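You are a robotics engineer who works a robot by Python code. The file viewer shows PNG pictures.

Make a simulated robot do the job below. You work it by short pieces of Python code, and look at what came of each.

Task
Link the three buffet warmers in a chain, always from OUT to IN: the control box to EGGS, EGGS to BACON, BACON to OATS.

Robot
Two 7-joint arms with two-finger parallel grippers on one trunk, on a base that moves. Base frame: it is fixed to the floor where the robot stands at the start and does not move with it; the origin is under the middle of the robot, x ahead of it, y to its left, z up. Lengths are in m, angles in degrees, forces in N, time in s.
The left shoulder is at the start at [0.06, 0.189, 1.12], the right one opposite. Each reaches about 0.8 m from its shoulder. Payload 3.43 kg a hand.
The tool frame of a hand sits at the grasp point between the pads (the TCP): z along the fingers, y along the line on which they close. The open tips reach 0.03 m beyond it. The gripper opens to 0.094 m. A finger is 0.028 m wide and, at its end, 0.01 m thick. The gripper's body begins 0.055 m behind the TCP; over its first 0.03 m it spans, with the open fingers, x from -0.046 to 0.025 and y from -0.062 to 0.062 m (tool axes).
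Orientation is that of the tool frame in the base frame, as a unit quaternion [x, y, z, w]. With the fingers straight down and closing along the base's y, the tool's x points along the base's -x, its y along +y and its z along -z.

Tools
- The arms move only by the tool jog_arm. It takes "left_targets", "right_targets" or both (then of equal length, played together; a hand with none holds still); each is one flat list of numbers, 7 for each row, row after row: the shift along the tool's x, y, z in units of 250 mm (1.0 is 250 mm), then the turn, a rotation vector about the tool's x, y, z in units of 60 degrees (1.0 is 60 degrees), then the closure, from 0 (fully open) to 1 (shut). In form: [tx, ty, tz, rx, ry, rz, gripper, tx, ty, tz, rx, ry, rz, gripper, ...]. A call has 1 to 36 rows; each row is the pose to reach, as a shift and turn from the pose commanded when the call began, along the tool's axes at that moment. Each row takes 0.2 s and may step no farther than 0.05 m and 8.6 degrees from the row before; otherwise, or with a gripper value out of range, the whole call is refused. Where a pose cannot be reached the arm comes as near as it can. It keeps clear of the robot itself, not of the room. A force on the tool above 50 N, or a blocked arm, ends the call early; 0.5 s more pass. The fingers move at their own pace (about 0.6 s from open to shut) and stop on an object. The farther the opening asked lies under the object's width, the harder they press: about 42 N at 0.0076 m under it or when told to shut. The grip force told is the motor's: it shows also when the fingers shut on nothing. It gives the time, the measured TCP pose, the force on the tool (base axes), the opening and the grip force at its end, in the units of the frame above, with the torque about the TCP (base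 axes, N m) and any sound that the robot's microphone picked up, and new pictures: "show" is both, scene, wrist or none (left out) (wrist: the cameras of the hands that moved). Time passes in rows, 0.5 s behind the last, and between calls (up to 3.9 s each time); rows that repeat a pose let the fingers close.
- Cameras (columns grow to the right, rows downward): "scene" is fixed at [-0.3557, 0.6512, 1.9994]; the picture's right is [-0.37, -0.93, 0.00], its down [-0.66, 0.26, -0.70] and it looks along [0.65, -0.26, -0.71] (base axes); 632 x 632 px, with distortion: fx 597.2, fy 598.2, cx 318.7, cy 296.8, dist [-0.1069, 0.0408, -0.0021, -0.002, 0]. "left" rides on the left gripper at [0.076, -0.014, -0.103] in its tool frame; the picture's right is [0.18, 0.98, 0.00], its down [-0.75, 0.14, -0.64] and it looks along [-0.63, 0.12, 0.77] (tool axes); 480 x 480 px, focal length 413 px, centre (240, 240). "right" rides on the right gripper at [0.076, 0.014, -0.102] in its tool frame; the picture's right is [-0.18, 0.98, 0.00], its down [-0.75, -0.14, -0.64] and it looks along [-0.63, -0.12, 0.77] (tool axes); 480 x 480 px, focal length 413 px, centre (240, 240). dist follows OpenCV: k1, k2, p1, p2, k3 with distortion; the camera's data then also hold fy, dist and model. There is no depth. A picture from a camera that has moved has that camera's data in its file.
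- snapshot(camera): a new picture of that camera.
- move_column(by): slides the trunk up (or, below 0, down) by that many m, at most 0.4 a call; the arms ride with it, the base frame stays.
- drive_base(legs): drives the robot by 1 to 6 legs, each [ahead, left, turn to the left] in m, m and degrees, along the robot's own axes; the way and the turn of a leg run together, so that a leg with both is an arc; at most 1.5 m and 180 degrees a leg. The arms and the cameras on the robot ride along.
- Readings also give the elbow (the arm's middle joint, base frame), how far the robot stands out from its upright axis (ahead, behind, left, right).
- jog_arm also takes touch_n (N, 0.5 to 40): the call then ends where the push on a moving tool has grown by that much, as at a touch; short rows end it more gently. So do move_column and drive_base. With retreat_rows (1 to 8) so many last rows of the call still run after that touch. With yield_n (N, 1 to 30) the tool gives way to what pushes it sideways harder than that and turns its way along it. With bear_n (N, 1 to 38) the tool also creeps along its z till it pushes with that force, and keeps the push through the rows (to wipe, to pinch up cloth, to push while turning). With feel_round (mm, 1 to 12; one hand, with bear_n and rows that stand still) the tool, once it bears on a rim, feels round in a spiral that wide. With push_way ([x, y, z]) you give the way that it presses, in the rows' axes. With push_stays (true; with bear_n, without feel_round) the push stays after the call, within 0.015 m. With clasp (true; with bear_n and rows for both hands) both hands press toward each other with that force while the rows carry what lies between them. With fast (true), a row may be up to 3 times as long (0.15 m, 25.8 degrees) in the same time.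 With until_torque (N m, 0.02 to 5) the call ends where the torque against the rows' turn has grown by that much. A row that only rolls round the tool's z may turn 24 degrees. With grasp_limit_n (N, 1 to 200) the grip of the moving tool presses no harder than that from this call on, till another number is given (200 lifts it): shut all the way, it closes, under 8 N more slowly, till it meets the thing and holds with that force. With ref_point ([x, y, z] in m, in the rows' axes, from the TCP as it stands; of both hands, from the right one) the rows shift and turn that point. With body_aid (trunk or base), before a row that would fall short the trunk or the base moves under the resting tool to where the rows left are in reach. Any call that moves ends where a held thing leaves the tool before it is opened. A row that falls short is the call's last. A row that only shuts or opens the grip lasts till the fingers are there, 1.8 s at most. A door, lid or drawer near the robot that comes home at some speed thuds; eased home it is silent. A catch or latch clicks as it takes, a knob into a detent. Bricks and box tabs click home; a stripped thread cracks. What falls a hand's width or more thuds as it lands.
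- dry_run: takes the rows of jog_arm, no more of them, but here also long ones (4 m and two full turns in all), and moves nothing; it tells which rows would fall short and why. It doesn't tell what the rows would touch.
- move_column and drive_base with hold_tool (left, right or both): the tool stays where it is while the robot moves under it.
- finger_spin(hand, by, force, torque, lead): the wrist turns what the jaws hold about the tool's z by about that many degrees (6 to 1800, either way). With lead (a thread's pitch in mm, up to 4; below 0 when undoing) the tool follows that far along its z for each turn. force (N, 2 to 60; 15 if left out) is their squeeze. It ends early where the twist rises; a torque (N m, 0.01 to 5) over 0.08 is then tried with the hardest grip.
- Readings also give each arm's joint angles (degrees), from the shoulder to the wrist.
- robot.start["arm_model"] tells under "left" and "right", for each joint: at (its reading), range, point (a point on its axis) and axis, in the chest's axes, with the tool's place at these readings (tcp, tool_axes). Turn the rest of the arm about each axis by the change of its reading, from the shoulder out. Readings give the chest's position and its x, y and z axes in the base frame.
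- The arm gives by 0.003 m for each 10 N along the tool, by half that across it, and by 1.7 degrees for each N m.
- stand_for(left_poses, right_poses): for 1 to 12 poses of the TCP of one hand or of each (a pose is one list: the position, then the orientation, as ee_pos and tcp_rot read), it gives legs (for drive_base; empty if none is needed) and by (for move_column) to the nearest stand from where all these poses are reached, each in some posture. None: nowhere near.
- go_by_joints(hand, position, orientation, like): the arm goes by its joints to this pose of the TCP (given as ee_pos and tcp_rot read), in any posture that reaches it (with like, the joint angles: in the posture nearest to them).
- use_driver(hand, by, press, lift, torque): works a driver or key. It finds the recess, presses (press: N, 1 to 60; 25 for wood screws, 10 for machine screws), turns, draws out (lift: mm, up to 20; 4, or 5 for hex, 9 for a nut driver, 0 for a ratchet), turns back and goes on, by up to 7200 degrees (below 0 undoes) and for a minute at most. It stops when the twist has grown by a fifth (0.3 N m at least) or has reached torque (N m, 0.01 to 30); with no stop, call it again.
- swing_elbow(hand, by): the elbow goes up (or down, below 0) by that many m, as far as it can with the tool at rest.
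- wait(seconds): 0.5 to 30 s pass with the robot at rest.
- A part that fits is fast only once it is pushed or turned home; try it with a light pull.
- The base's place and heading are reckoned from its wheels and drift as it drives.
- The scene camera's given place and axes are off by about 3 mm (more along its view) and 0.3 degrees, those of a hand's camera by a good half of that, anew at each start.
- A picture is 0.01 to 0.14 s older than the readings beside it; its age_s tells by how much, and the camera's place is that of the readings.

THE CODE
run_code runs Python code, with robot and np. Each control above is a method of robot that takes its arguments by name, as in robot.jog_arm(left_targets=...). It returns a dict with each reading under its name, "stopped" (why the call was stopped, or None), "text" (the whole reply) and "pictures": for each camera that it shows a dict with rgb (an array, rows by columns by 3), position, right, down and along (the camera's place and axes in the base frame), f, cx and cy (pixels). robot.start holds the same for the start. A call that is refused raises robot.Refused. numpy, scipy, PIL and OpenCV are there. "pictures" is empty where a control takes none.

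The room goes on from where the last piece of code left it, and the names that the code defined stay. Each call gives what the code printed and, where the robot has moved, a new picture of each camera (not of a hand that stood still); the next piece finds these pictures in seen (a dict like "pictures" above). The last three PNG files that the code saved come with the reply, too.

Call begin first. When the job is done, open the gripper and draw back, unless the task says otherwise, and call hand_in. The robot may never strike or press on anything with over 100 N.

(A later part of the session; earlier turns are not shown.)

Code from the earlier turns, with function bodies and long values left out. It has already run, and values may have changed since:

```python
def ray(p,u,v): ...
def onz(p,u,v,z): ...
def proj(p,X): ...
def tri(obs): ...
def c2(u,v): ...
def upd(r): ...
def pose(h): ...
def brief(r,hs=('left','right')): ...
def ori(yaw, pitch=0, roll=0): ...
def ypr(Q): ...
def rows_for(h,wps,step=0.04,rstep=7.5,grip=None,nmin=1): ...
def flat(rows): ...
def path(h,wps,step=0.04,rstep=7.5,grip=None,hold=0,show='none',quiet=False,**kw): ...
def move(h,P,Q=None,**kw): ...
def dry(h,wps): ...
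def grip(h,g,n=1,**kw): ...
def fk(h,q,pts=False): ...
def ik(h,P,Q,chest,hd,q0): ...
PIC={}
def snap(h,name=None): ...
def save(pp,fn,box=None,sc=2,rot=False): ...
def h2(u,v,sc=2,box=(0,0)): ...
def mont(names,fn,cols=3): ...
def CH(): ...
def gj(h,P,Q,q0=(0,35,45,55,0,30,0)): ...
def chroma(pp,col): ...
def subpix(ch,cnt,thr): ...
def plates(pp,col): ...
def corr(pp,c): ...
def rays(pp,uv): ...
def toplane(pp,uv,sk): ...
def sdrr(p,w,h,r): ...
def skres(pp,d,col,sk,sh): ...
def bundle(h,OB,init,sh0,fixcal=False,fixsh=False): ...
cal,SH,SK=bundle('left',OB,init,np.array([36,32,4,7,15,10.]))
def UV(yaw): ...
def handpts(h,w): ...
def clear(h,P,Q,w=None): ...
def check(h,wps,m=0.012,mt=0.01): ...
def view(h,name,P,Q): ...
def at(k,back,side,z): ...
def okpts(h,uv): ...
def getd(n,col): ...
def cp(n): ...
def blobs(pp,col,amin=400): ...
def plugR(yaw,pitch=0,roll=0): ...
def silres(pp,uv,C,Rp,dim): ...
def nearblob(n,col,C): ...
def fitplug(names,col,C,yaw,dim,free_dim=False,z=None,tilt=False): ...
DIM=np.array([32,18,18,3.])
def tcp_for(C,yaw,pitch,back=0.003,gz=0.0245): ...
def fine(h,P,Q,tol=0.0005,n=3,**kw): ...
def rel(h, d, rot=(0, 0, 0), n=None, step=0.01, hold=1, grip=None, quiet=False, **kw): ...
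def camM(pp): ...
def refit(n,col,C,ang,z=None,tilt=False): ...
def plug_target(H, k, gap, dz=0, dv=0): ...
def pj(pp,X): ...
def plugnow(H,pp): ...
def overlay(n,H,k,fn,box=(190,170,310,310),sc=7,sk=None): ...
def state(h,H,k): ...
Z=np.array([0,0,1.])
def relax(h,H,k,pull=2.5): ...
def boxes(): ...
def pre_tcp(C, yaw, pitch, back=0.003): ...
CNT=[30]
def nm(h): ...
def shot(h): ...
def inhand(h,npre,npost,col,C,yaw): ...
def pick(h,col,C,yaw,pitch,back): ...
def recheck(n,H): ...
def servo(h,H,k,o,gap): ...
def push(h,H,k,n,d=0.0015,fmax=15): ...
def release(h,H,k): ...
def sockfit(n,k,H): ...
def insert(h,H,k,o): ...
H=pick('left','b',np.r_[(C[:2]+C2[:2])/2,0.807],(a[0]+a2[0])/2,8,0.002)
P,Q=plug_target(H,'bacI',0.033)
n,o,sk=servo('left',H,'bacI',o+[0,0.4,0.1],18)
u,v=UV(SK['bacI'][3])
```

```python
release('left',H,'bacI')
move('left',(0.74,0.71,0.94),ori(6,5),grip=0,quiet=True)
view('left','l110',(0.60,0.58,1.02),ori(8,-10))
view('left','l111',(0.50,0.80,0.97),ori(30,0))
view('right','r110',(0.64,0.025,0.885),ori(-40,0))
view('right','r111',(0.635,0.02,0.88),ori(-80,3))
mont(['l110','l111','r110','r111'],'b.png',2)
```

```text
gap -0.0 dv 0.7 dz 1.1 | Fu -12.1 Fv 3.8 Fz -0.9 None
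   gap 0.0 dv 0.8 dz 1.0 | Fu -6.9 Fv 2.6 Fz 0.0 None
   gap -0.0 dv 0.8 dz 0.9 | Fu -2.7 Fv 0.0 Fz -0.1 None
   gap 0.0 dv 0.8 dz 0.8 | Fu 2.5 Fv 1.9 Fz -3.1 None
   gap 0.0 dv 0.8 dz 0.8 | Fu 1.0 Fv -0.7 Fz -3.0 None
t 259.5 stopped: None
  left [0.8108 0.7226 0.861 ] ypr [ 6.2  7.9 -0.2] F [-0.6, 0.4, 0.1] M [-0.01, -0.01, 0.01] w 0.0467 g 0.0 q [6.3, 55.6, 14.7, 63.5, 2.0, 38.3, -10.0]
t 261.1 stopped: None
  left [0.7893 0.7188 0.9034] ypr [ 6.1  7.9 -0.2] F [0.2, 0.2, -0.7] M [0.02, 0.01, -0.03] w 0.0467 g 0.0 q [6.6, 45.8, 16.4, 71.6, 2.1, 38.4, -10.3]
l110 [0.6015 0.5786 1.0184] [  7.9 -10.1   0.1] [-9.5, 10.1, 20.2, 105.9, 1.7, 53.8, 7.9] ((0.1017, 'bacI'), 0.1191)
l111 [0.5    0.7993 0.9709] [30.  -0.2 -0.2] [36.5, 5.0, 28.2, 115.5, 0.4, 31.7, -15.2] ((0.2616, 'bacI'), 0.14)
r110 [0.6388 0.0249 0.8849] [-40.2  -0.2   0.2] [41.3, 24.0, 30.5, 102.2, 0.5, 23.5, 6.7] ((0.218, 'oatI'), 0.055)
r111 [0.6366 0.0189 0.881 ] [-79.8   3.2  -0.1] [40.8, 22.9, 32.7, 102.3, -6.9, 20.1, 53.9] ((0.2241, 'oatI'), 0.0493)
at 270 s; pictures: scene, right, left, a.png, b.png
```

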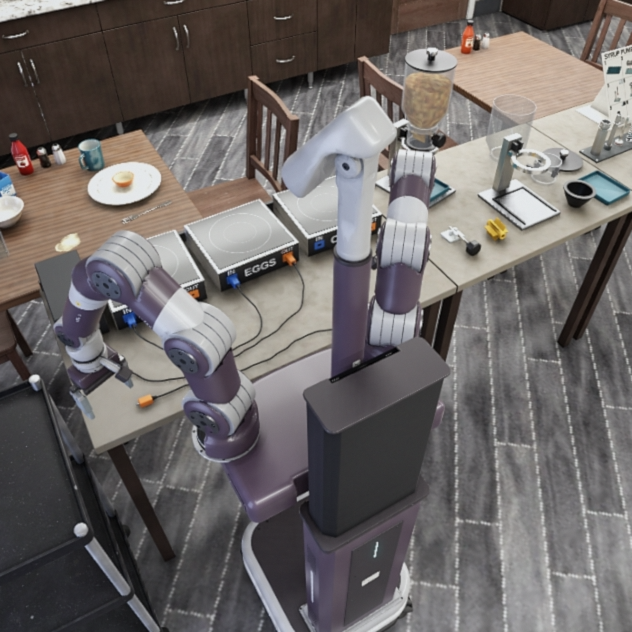

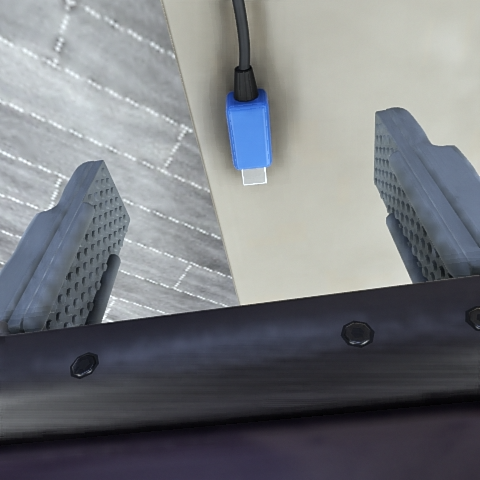

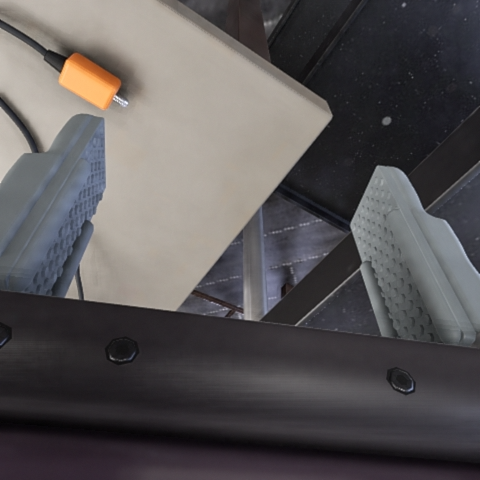

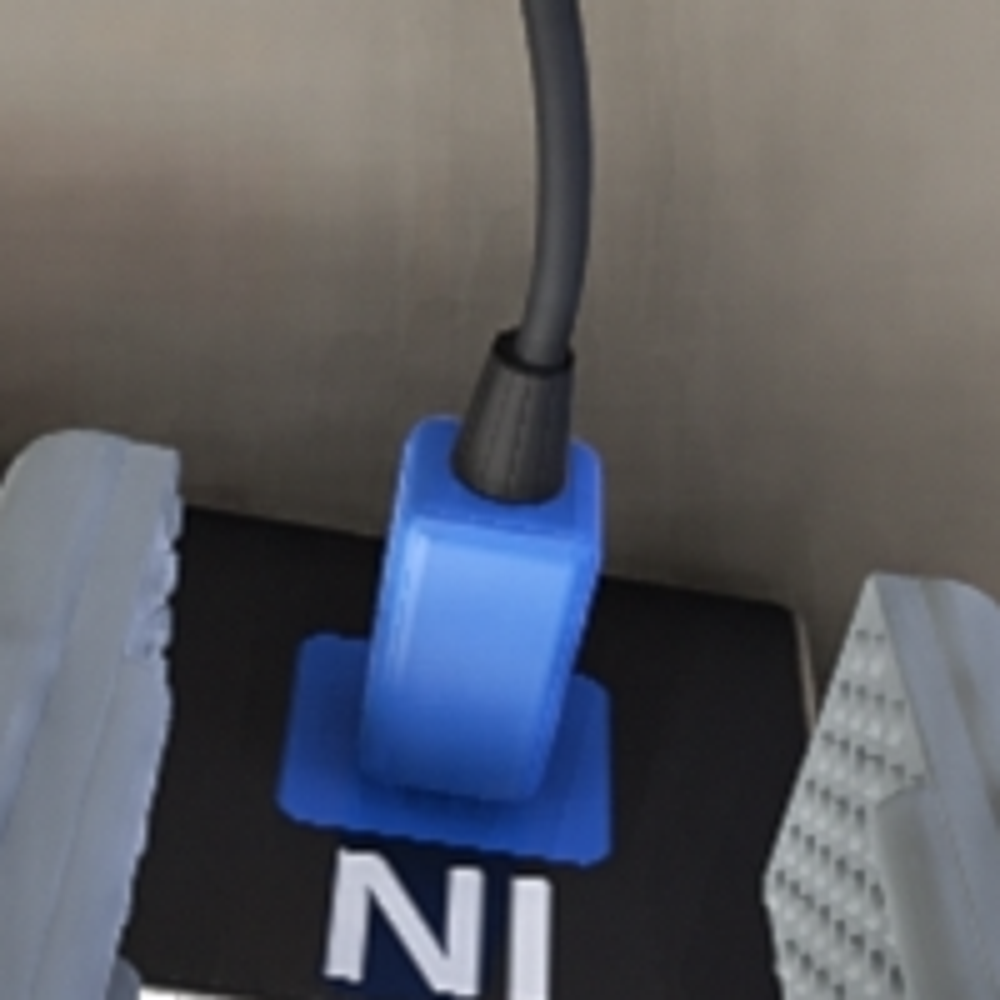

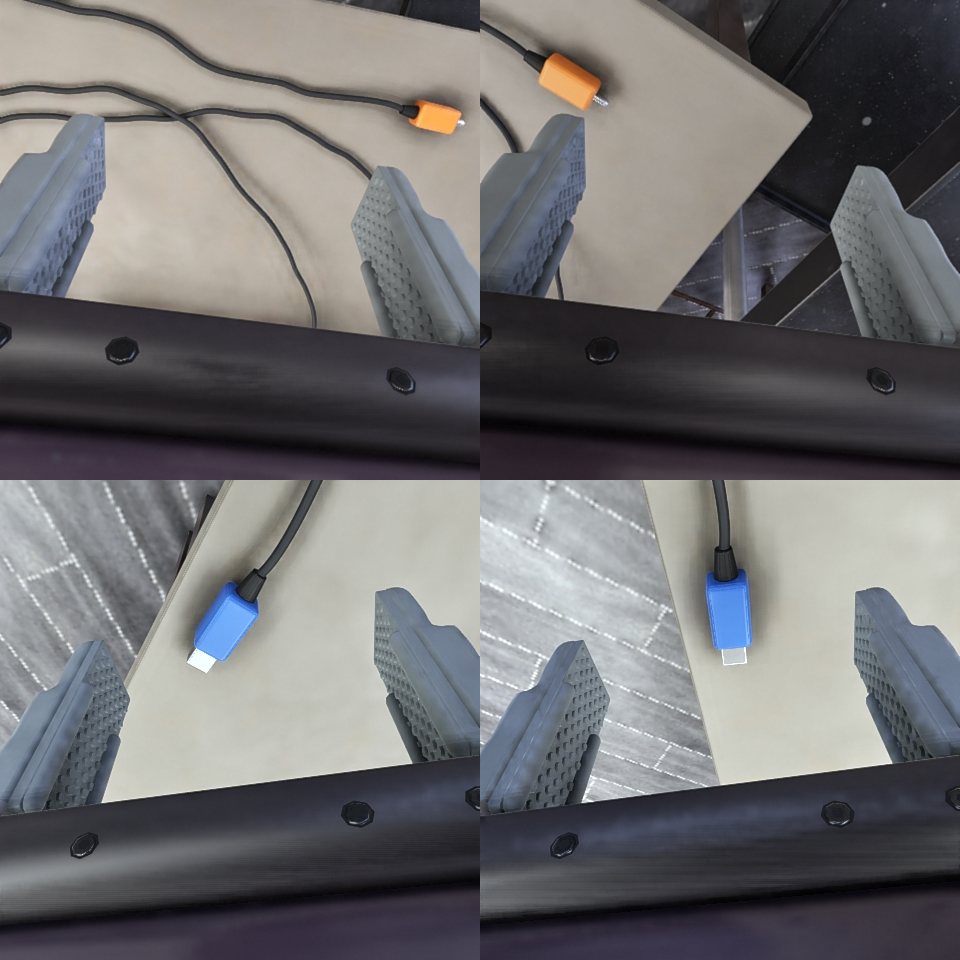

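```python
C0=onz(cp('r111'),249,130,0.807)
C,a,_=fitplug(['r110','r111'],'b',C0,-85,DIM)
P,Q=pre_tcp(C,a[0],8,0.002)
move('right',P+[0,0,0.03],Q,grip=0.56,hold=3)
CNT[0]=120
n=shot('right')
C2,a2,_=fitplug([n],'b',C,a[0],DIM,z=0.8067)
H=pick('right','b',np.r_[(C[:2]+C2[:2])/2,0.8067],(a[0]+a2[0])/2,8,0.002)
```

```text
b C [641.5  11.4 806.4] ypr [-83.9  -0.   -0. ] dim [32. 18. 18.  3.] rms 0.109
t 270.6 stopped: None
  right [0.6401 0.0172 0.8598] ypr [-83.9   8.   -0.1] F [-0.1, 0.2, 0.3] M [0.0, -0.01, -0.01] w 0.042 g 0.1 q [38.2, 22.9, 38.5, 99.2, -24.0, 16.0, 76.9]
b C [641.7  10.6 806.5] ypr [-83.9  -0.   -0. ] dim [32. 18. 18.  3.] rms 0.072
t 271.8 stopped: None
  right [0.6416 0.0194 0.8383] ypr [-84.    8.1   0.3] F [0.3, -0.2, -0.3] M [0.03, 0.01, 0.02] w 0.042 g 0.0 q [38.1, 24.8, 42.0, 96.0, -28.2, 13.7, 81.5]
t 274.4 stopped: stopped in row 10 (right hand): the force on the tool changed by as much as was asked; the commanded pose now lies on the row's line, as far along as the tool got
  right [0.6416 0.02   0.8312] ypr [-84.    8.1   0.3] F [0.6, -0.5, 0.2] M [0.03, -0.01, 0.02] w 0.042 g 0.1 q [38.1, 25.5, 43.3, 94.7, -29.4, 13.1, 82.7]
t 275.6 stopped: None
  right [0.6415 0.0202 0.8315] ypr [-84.1   8.    0.2] F [-0.2, -0.9, -0.9] M [0.01, -0.03, -0.02] w 0.0231 g 0.0 q [38.0, 25.4, 43.2, 94.8, -29.3, 13.2, 82.7]
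t 276.5 stopped: None
  right [0.6418 0.0195 0.8317] ypr [-84.1   8.    0.2] F [-0.4, 1.1, 0.1] M [0.0, 0.04, -0.01] w 0.0169 g 41.8 q [38.1, 25.6, 43.0, 94.8, -29.1, 13.4, 82.4]
t 277.8 stopped: None
  right [0.6421 0.0189 0.8723] ypr [-83.9   8.    0.1] F [-0.6, -0.1, 0.1] M [-0.02, -0.02, -0.01] w 0.0169 g 41.8 q [38.0, 21.5, 37.6, 100.0, -22.3, 17.2, 75.4]
b C [642.1  10.8 806.6] ypr [-84.   0.  -0.] dim [32. 18. 18.  3.] rms 0.082
refit [ 1.12 -0.26 -0.    0.77 -0.    0.  ] used 90 of 110
plug in tool [-5.8  0.6 25.8] ang [-84.1  -0.    0. ] [-84.1   8.    0.2]
at 278 s; pictures: scene, right, a.png
```

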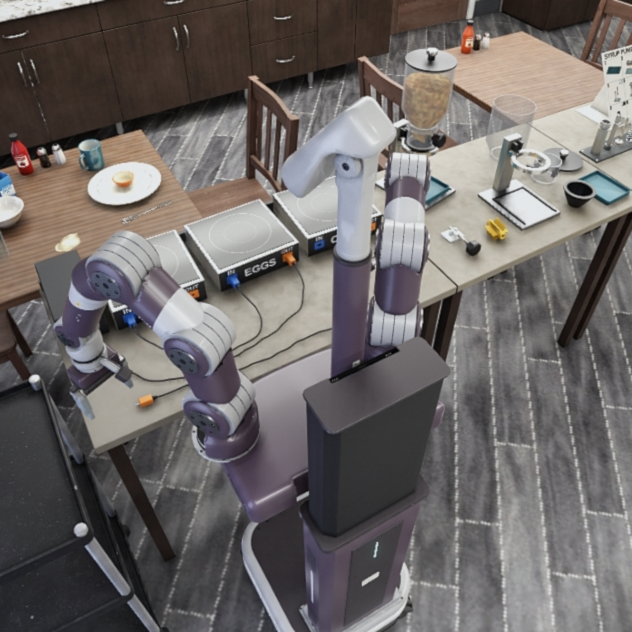

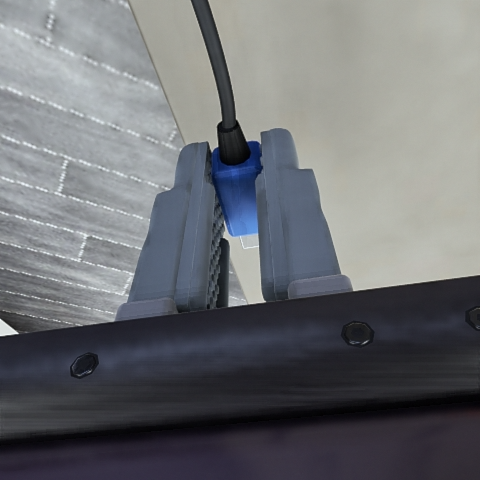

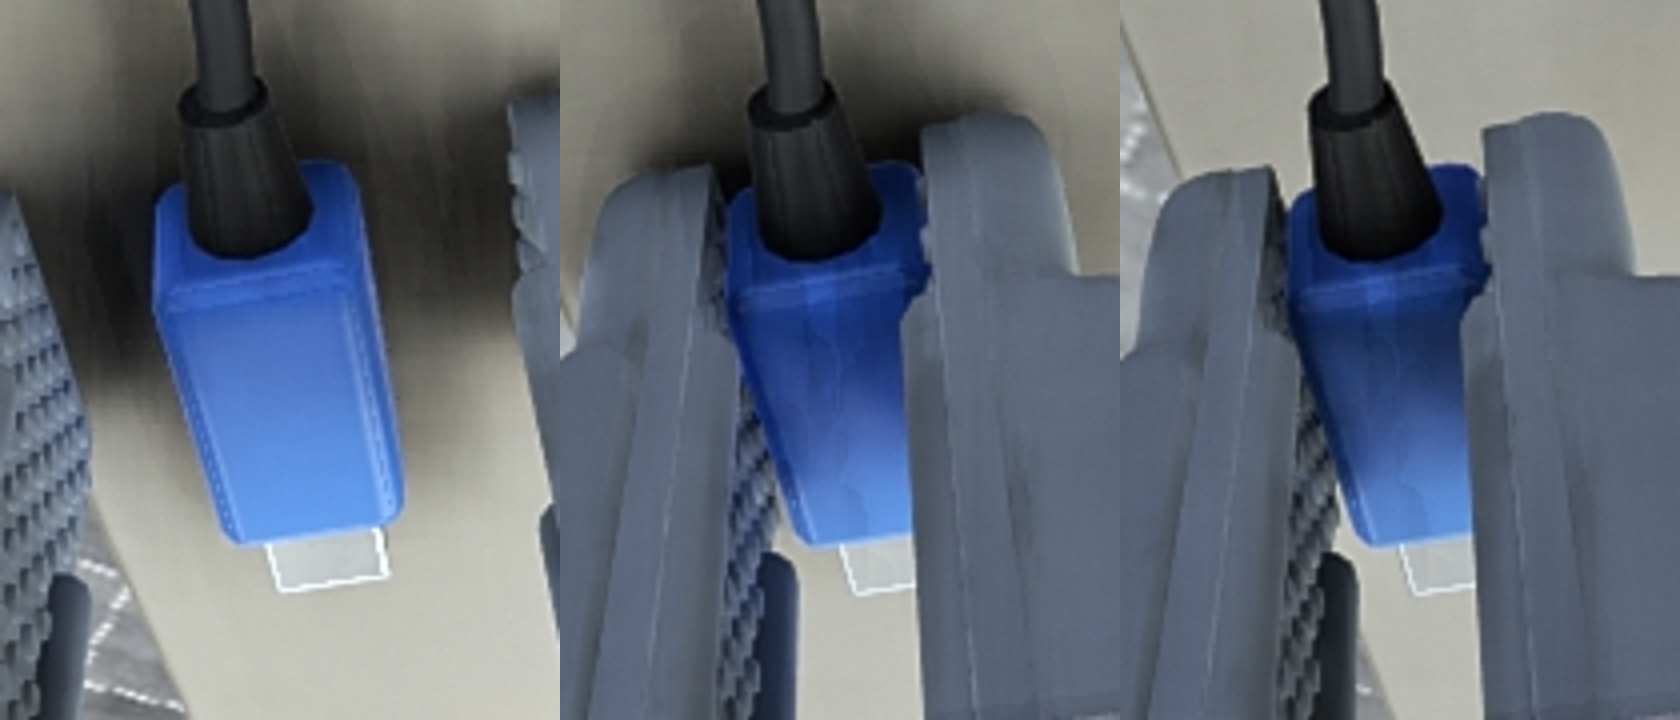

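```python
P,Q=plug_target(H,'oatI',0.05)
w=[((0.72,0.05,0.885),ori(-60,5)),((0.80,0.11,0.885),ori(-15,7)),(P+[0,0,0.01],Q)]
print(check('right',w))
r=path('right',w,step=0.015,rstep=4.5,hold=2)
assert 'short' not in r['text'] and not r['stopped']
P,Q=plug_target(H,'oatI',0.032)
move('right',P,Q,hold=3,step=0.01)
n=shot('right');o,sk=sockfit(n,'oatI',H);state('right',H,'oatI');overlay(n,H,'oatI','a.png',sk=sk)
if abs(o[1])<4 and abs(o[2])<4:
    n,o,sk=servo('right',H,'oatI',o,21);overlay(n,H,'oatI','b.png',sk=sk)
```

```text
((0.0573, 'oatI'), 0.0369)
t 282.8 stopped: None
  right [0.8446 0.1387 0.8679] ypr [6.  8.2 0. ] F [-0.4, -0.6, 0.1] M [0.01, -0.02, 0.01] w 0.0166 g 42.0 q [18.0, 47.5, 19.6, 72.1, 4.1, 33.1, -18.8]
t 284.0 stopped: None
  right [0.8646 0.1391 0.86  ] ypr [5.9 8.2 0. ] F [-0.2, -1.4, 0.2] M [-0.02, 0.01, -0.05] w 0.0166 g 42.3 q [17.7, 52.5, 17.3, 66.6, 3.7, 35.8, -18.0]
sockfit pts 18 30 shift [ 0.05 -0.11  0.17] => gap,dv,dz [30.84 -1.57 -0.34] plug ypr [-0.2  0.  -0.2]
   gap 30.8 dv -0.7 dz 1.4 | Fu -0.3 Fv -1.4 Fz 0.2 None
sockfit pts 17 26 shift [ 0.16 -0.71  0.58] => gap,dv,dz [21.2   0.51  0.88] plug ypr [-0.1  0.  -0.2]
   gap 22.3 dv 0.7 dz 1.3 | Fu 0.5 Fv -0.3 Fz -0.1 None
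at 285 s; pictures: scene, right, a.png, b.png
```

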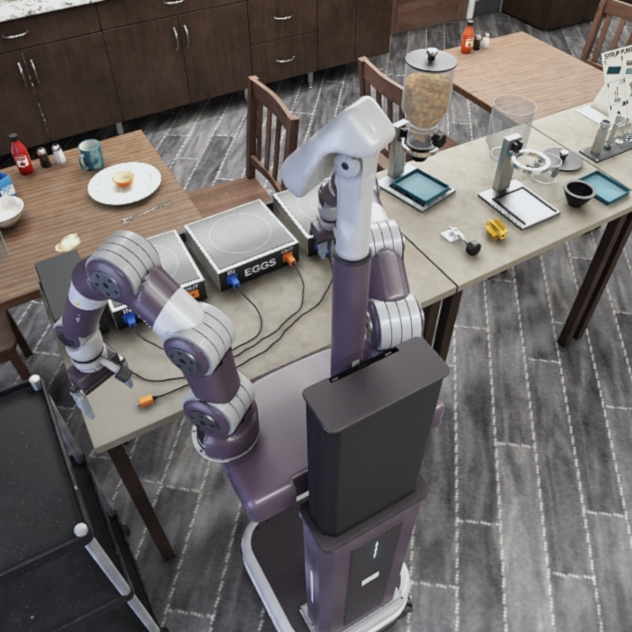

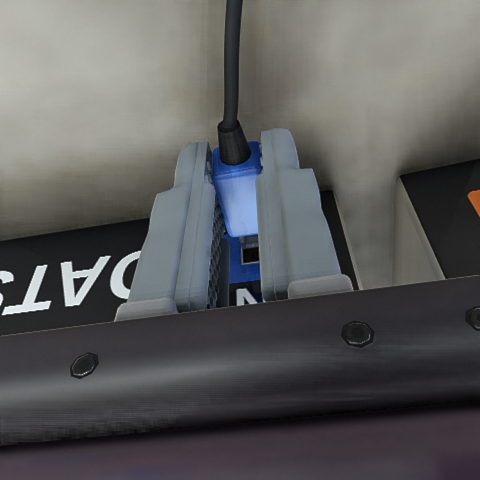

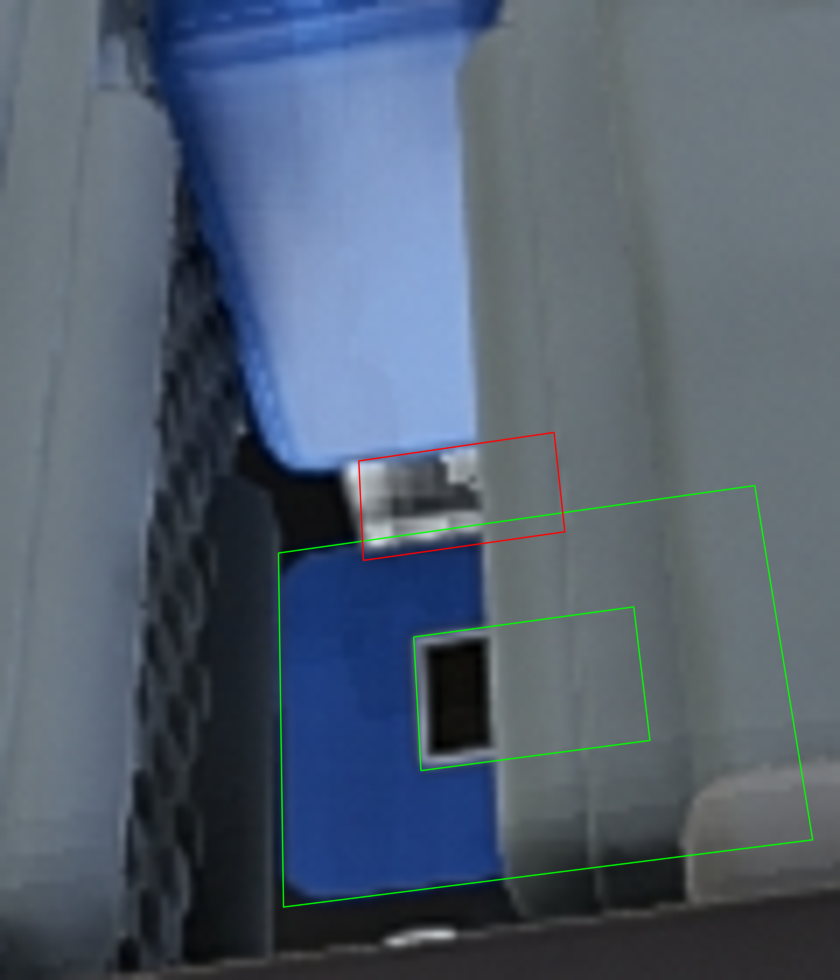

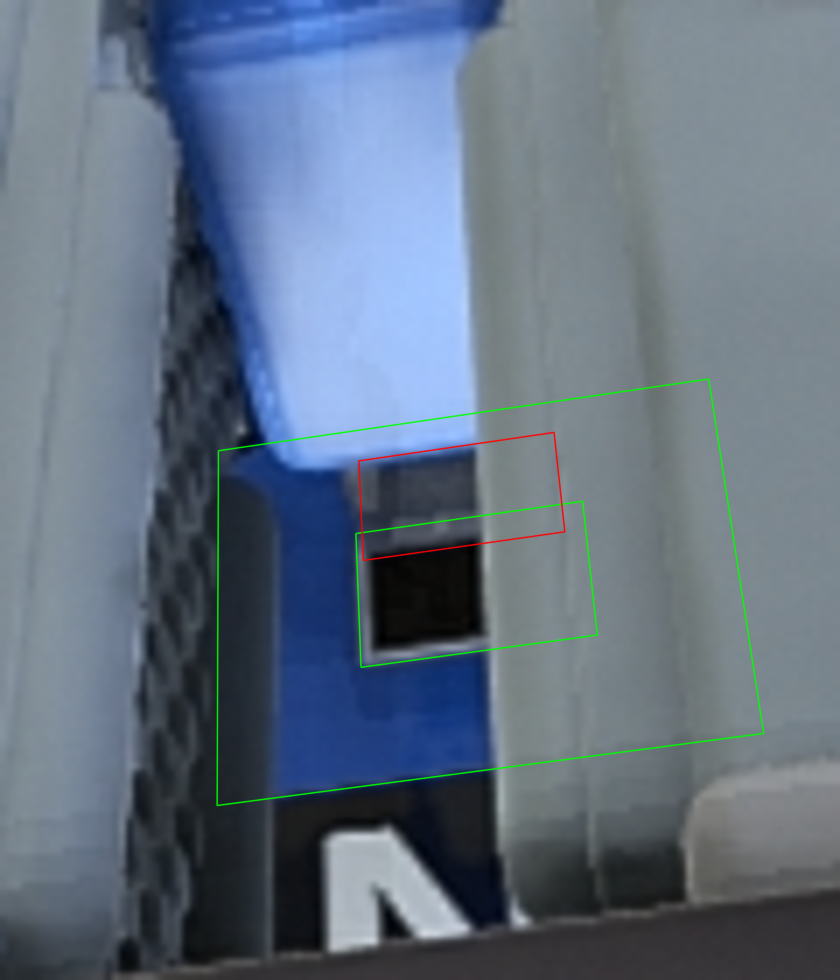

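```python
u,v=UV(SK['oatI'][3])
rel('right',-v*0.0005-Z*0.0004,quiet=True,hold=1)
ok=insert('right',H,'oatI',[21,0,0])
```

```text
gap 8.7 dv 0.0 dz 0.8 | Fu 1.5 Fv 0.9 Fz -0.3 stopped in row 10 (right hand): the force on the tool changed by as much as was asked; the commanded pose now lies on the row's line, as far along as the tool got
    ["stopped in row 10 (right hand): the force on the tool changed by as much as was asked; the commanded pose now lies on the row's line, as far along as the tool got"]
   gap 8.6 dv 0.0 dz 0.6 | Fu -1.6 Fv 2.2 Fz -0.3 None
   gap 8.4 dv 0.0 dz 0.8 | Fu -3.8 Fv 1.9 Fz -1.4 None
   gap 6.9 dv 0.3 dz -0.9 | Fu -4.9 Fv 1.4 Fz 0.0 None
   gap 5.6 dv -0.1 dz 0.1 | Fu -7.2 Fv -0.2 Fz 1.0 None
   gap 4.4 dv 0.1 dz -0.1 | Fu -9.8 Fv 0.7 Fz 1.4 None
   gap 4.1 dv -0.1 dz -0.1 | Fu -12.1 Fv 0.7 Fz 2.5 None
   gap 0.2 dv 0.6 dz 0.2 | Fu -10.6 Fv -0.3 Fz 2.0 None
    ['heard: snap']
   gap 0.1 dv 0.5 dz 0.3 | Fu -9.9 Fv 1.2 Fz 1.8 None
   gap 0.3 dv -0.1 dz 0.6 | Fu -10.3 Fv 1.8 Fz 0.7 None
   gap 0.0 dv -0.1 dz 0.6 | Fu -11.1 Fv 2.2 Fz 1.8 None
   gap -0.1 dv -0.0 dz 0.7 | Fu -13.2 Fv 0.7 Fz 1.4 None
snap True
at 301 s; pictures: scene, right, a.png
```

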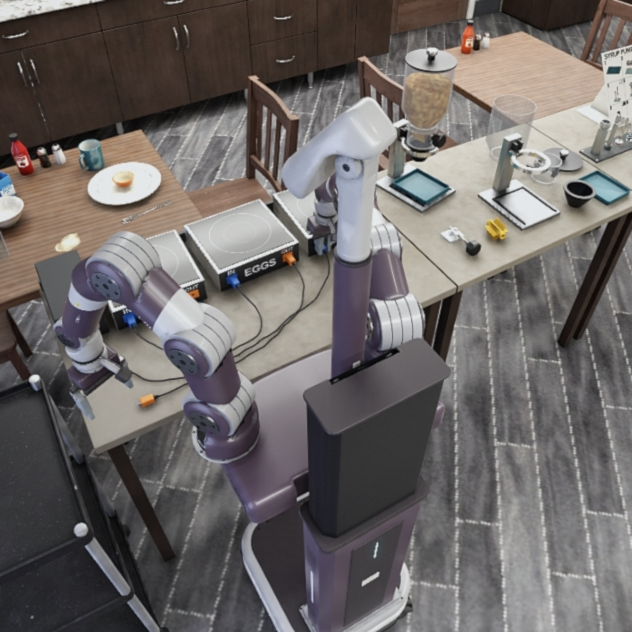

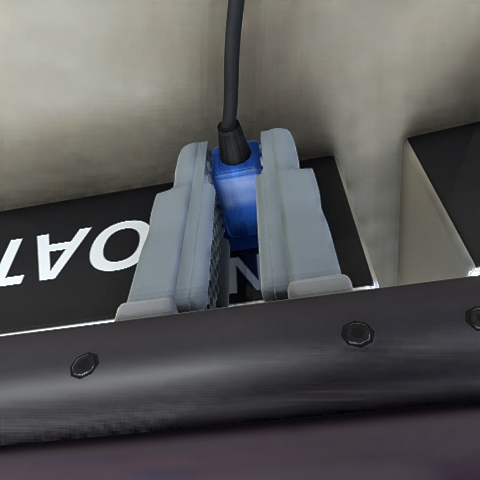

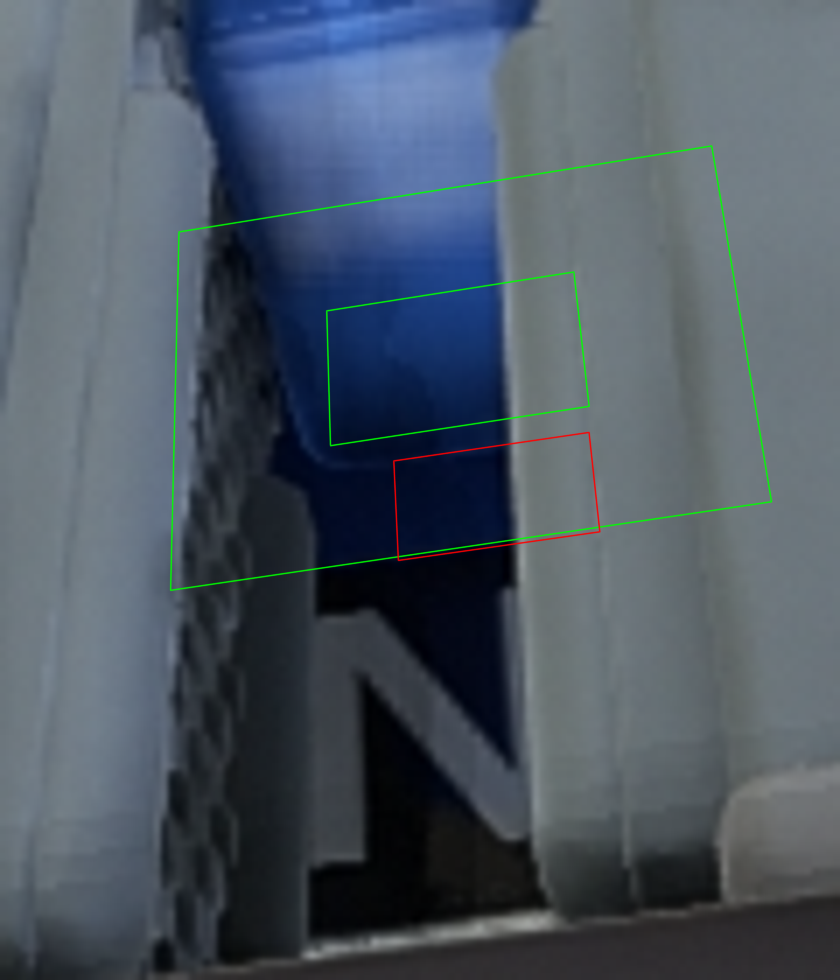

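```python
release('right',H,'oatI')
move('right',(0.82,0.11,0.94),ori(5,6),grip=0,quiet=True)
view('right','r140',(0.66,0.02,0.98),ori(5,0))
view('left','l140',(0.565,0.72,0.89),ori(55,0))
view('left','l141',(0.565,0.725,0.88),ori(100,0))
C0=onz(cp('l141'),*max(blobs(PIC['l141'],'o'),key=lambda d:d['A'])['c'],0.807);print(C0)
C,a,_=fitplug(['l140','l141'],'o',C0,100,DIM)
mont(['l140','l141'],'b.png',2)
```

```text
gap -0.1 dv -0.1 dz 0.6 | Fu -10.6 Fv 0.9 Fz 2.4 None
   gap -0.1 dv -0.0 dz 0.6 | Fu -6.2 Fv 0.9 Fz 1.6 None
   gap -0.1 dv -0.1 dz 0.6 | Fu 0.6 Fv 1.6 Fz -0.6 None
   gap -0.1 dv -0.0 dz 0.5 | Fu 4.4 Fv 1.5 Fz -0.5 None
   gap -0.1 dv -0.0 dz 0.5 | Fu 3.2 Fv -0.5 Fz -0.7 None
t 307.2 stopped: None
  right [0.8947 0.1426 0.8587] ypr [5.8 7.9 0.2] F [0.6, 0.6, -0.4] M [0.01, 0.02, 0.01] w 0.0467 g 0.2 q [16.6, 59.8, 12.8, 57.5, 3.1, 42.2, -16.1]
t 308.6 stopped: None
  right [0.8745 0.141  0.9016] ypr [5.8 7.9 0.2] F [-0.3, 0.0, 0.6] M [-0.02, 0.03, 0.01] w 0.0467 g 0.1 q [17.3, 49.8, 14.8, 65.7, 3.3, 41.9, -16.9]
r140 [0.659  0.0197 0.9808] [ 5.2 -0.2 -0.2] [40.2, 15.6, 23.6, 100.4, -0.4, 40.4, -36.6] ((0.1102, 'oatI'), 0.1147)
l140 [0.5642 0.7195 0.8913] [54.8 -0.1  0.1] [16.5, 16.0, 35.0, 110.8, 0.1, 18.3, 29.8] ((0.2006, 'bacI'), 0.06)
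l141 [0.5653 0.7237 0.8772] [100.1  -0.1   0.1] [17.6, 18.2, 35.7, 109.5, 0.0, 16.8, 74.0] ((0.1962, 'bacI'), 0.05)
[0.5671 0.7306 0.807 ]
o C [566.6 731.7 805.8] ypr [96.4 -0.   0. ] dim [32. 18. 18.  3.] rms 0.076
at 315 s; pictures: scene, right, left, a.png, b.png
```

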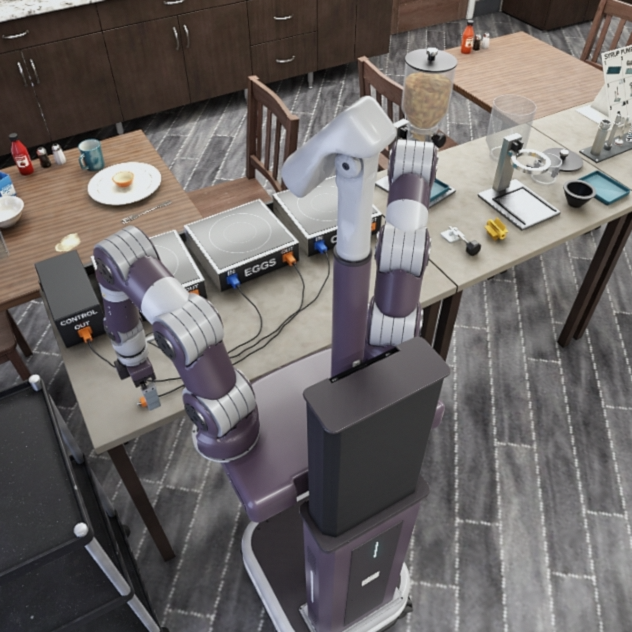

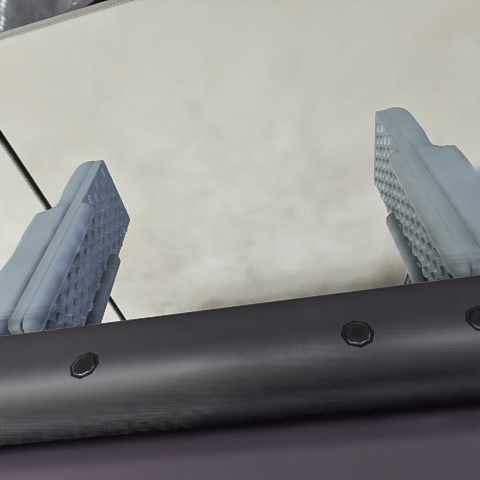

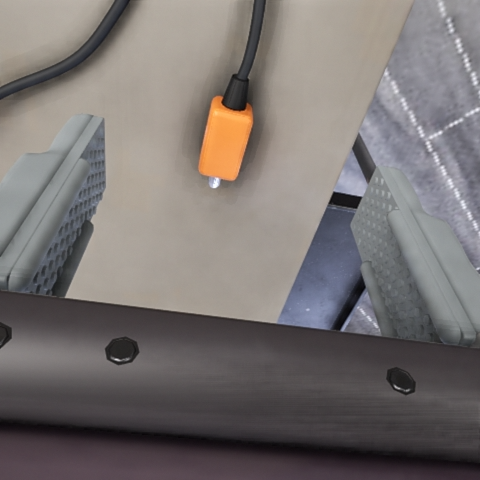

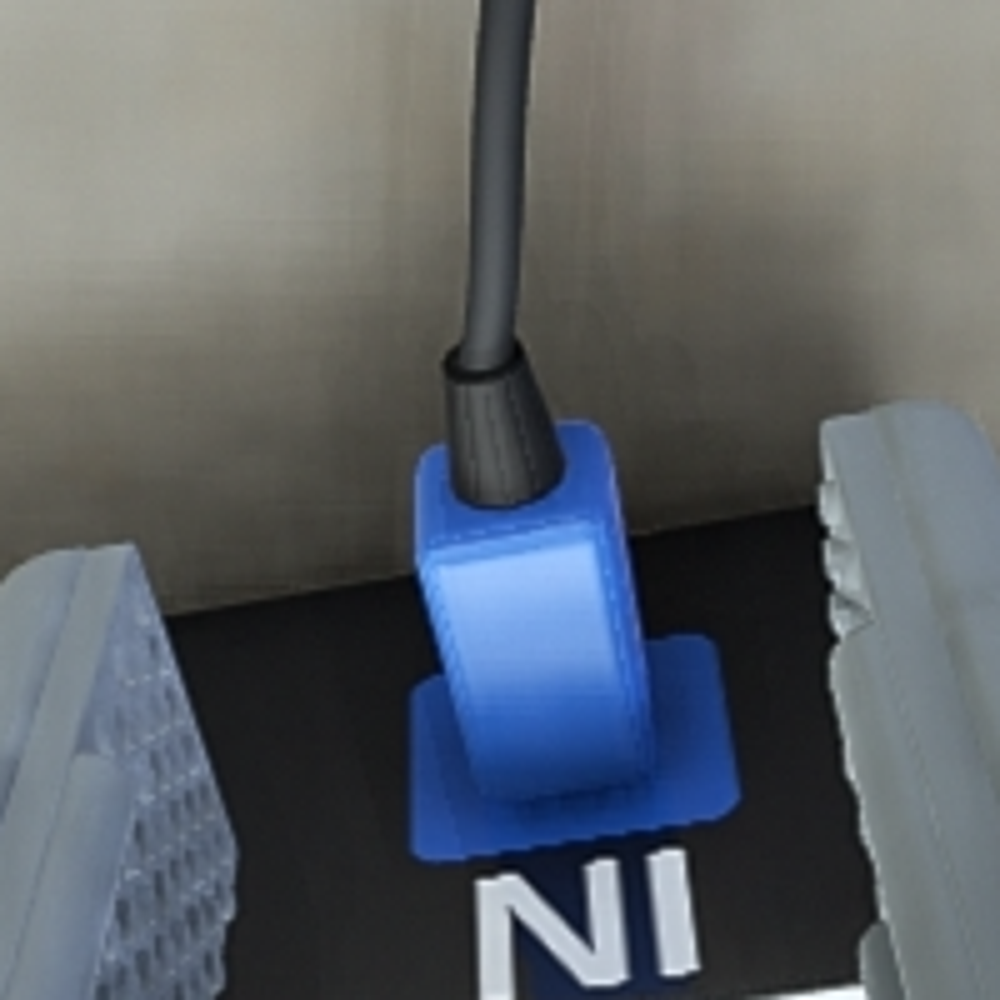

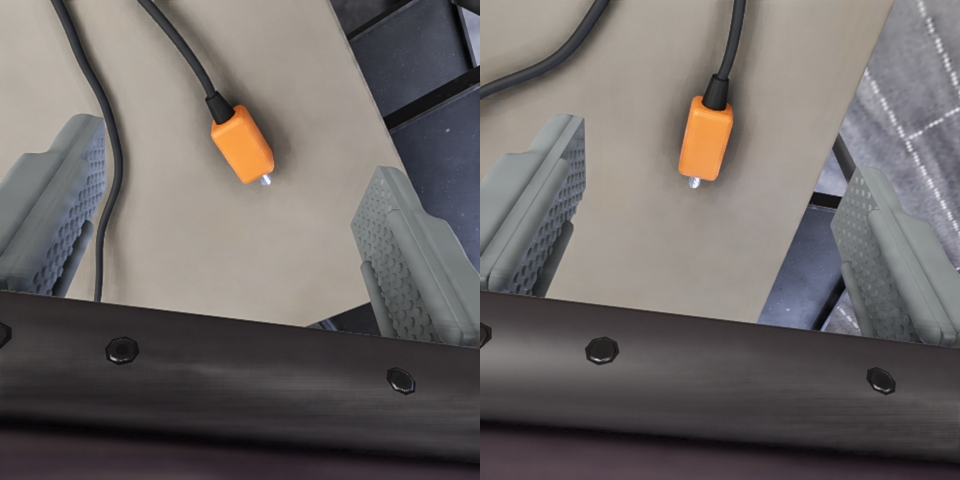

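```python
P,Q=pre_tcp(C,a[0],6,0.002)
r=move('left',P+[0,0,0.03],Q,grip=0.56,hold=3,rstep=3)
assert 'short' not in r['text']
CNT[0]=150
n=shot('left')
C2,a2,_=fitplug([n],'o',C,a[0],DIM,z=0.807)
H=pick('left','o',np.r_[(C[:2]+C2[:2])/2,0.807],(a[0]+a2[0])/2,6,0.002)
```

```text
t 316.7 stopped: None
  left [0.5682 0.7291 0.8626] ypr [96.5  5.8  0.1] F [-0.3, 0.4, -0.4] M [0.01, 0.0, -0.04] w 0.0418 g 0.0 q [14.3, 17.6, 41.3, 106.0, -22.7, 14.6, 95.9]
o C [566.6 731.6 806.7] ypr [96.3 -0.  -0. ] dim [32. 18. 18.  3.] rms 0.079
t 318.0 stopped: None
  left [0.5679 0.7242 0.8397] ypr [96.6  6.2 -0.1] F [-0.2, 0.7, 0.0] M [-0.01, -0.02, -0.04] w 0.0418 g 0.1 q [13.5, 18.6, 47.1, 101.5, -29.1, 12.4, 103.1]
t 320.4 stopped: stopped in row 9 (left hand): the force on the tool changed by as much as was asked; the commanded pose now lies on the row's line, as far along as the tool got
  left [0.5673 0.7237 0.8315] ypr [96.6  6.2 -0.1] F [0.1, 0.0, 0.1] M [-0.01, -0.02, 0.02] w 0.0418 g 0.0 q [13.5, 19.2, 48.9, 99.8, -30.5, 11.9, 104.6]
t 321.6 stopped: None
  left [0.5673 0.7239 0.8319] ypr [96.6  6.2 -0.1] F [1.4, -0.2, 0.3] M [0.01, 0.0, -0.02] w 0.0236 g 0.1 q [13.5, 19.2, 48.8, 99.9, -30.5, 12.0, 104.5]
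t 322.4 stopped: None
  left [0.5674 0.724  0.8315] ypr [96.6  6.3  0. ] F [1.1, -0.5, 1.4] M [-0.01, -0.05, 0.0] w 0.0168 g 41.9 q [13.5, 19.3, 48.8, 99.8, -30.4, 12.0, 104.4]
t 323.7 stopped: None
  left [0.5667 0.7247 0.8715] ypr [96.5  6.3  0.1] F [-0.2, -0.4, -1.1] M [0.01, -0.01, 0.02] w 0.0168 g 42.2 q [13.5, 15.4, 41.7, 106.6, -22.9, 15.7, 96.7]
o C [566.7 731.4 806.6] ypr [96.6 -0.  -0. ] dim [32. 18. 18.  3.] rms 0.11
refit [-2.58 -1.33 -0.12  0.88 -0.    0.  ] used 109 of 140
plug in tool [-3.8  2.4 25.5] ang [96.6 -0.   0. ] [96.6  6.3  0. ]
at 324 s; pictures: scene, left, a.png
```

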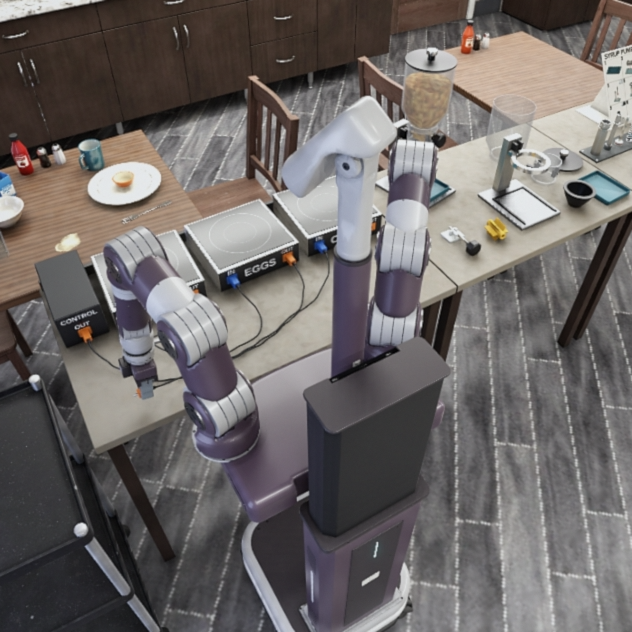

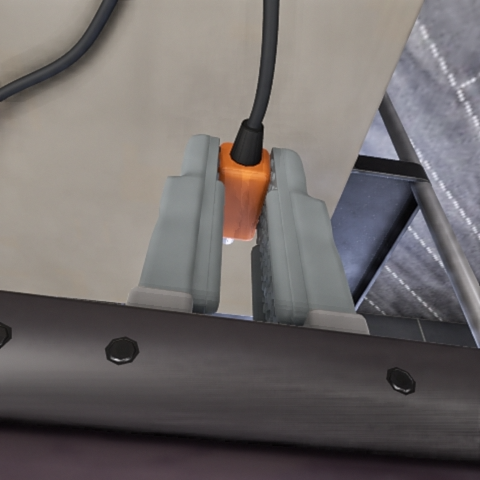

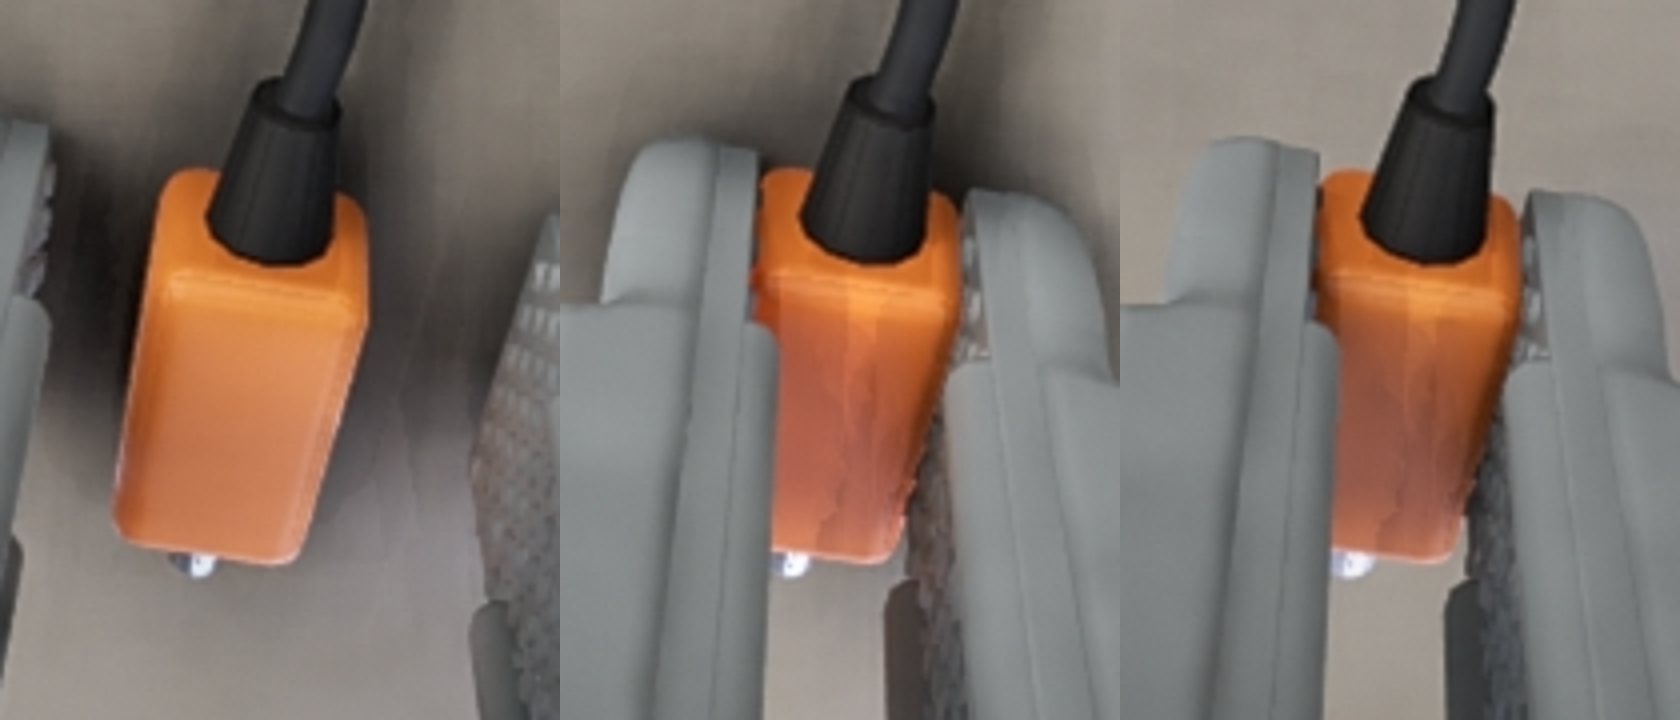

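```python
LT=0.010
P,Q=plug_target(H,'bacO',0.05)
w=[((0.63,0.68,0.89),ori(75,4)),((0.71,0.58,0.89),ori(25,5)),(P+[0,0,0.012],Q)]
print(check('left',w))
r=path('left',w,step=0.014,rstep=4.5,hold=2)
assert 'short' not in r['text'] and not r['stopped']
P,Q=plug_target(H,'bacO',0.03)
move('left',P,Q,hold=3,step=0.01)
n=shot('left');o,sk=sockfit(n,'bacO',H);state('left',H,'bacO');overlay(n,H,'bacO','a.png',box=(180,180,300,320),sk=sk)
if abs(o[1])<4 and abs(o[2])<4:
    n,o,sk=servo('left',H,'bacO',o,19);overlay(n,H,'bacO','b.png',box=(180,180,300,320),sk=sk)
```

```text
((0.0558, 'bacI'), 0.039)
t 329.2 stopped: None
  left [0.7797 0.5358 0.8706] ypr [ 6.6  6.6 -0.2] F [0.4, -0.7, -0.3] M [0.01, -0.01, 0.0] w 0.0168 g 42.3 q [-15.0, 45.5, 20.0, 75.2, -2.4, 32.8, 15.3]
t 330.5 stopped: None
  left [0.8001 0.5398 0.8607] ypr [6.2 6.  0.1] F [0.4, -0.2, -1.1] M [0.0, -0.01, 0.0] w 0.0168 g 41.7 q [-14.5, 51.1, 17.5, 69.0, -2.3, 36.4, 14.1]
sockfit pts 37 17 shift [ 0.67 -1.29  0.03] => gap,dv,dz [32.68 -0.98  1.44] plug ypr [-0.3  0.3  0.2]
   gap 30.4 dv 0.6 dz 2.3 | Fu 0.4 Fv -0.2 Fz -1.1 None
sockfit pts 16 20 shift [ 0.01 -0.71 -0.1 ] => gap,dv,dz [17.29  0.75 -0.41] plug ypr [-0.3  0.3  0.2]
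   gap 17.9 dv 1.6 dz 0.5 | Fu 0.6 Fv 0.7 Fz -0.2 None
at 332 s; pictures: scene, left, a.png, b.png
```

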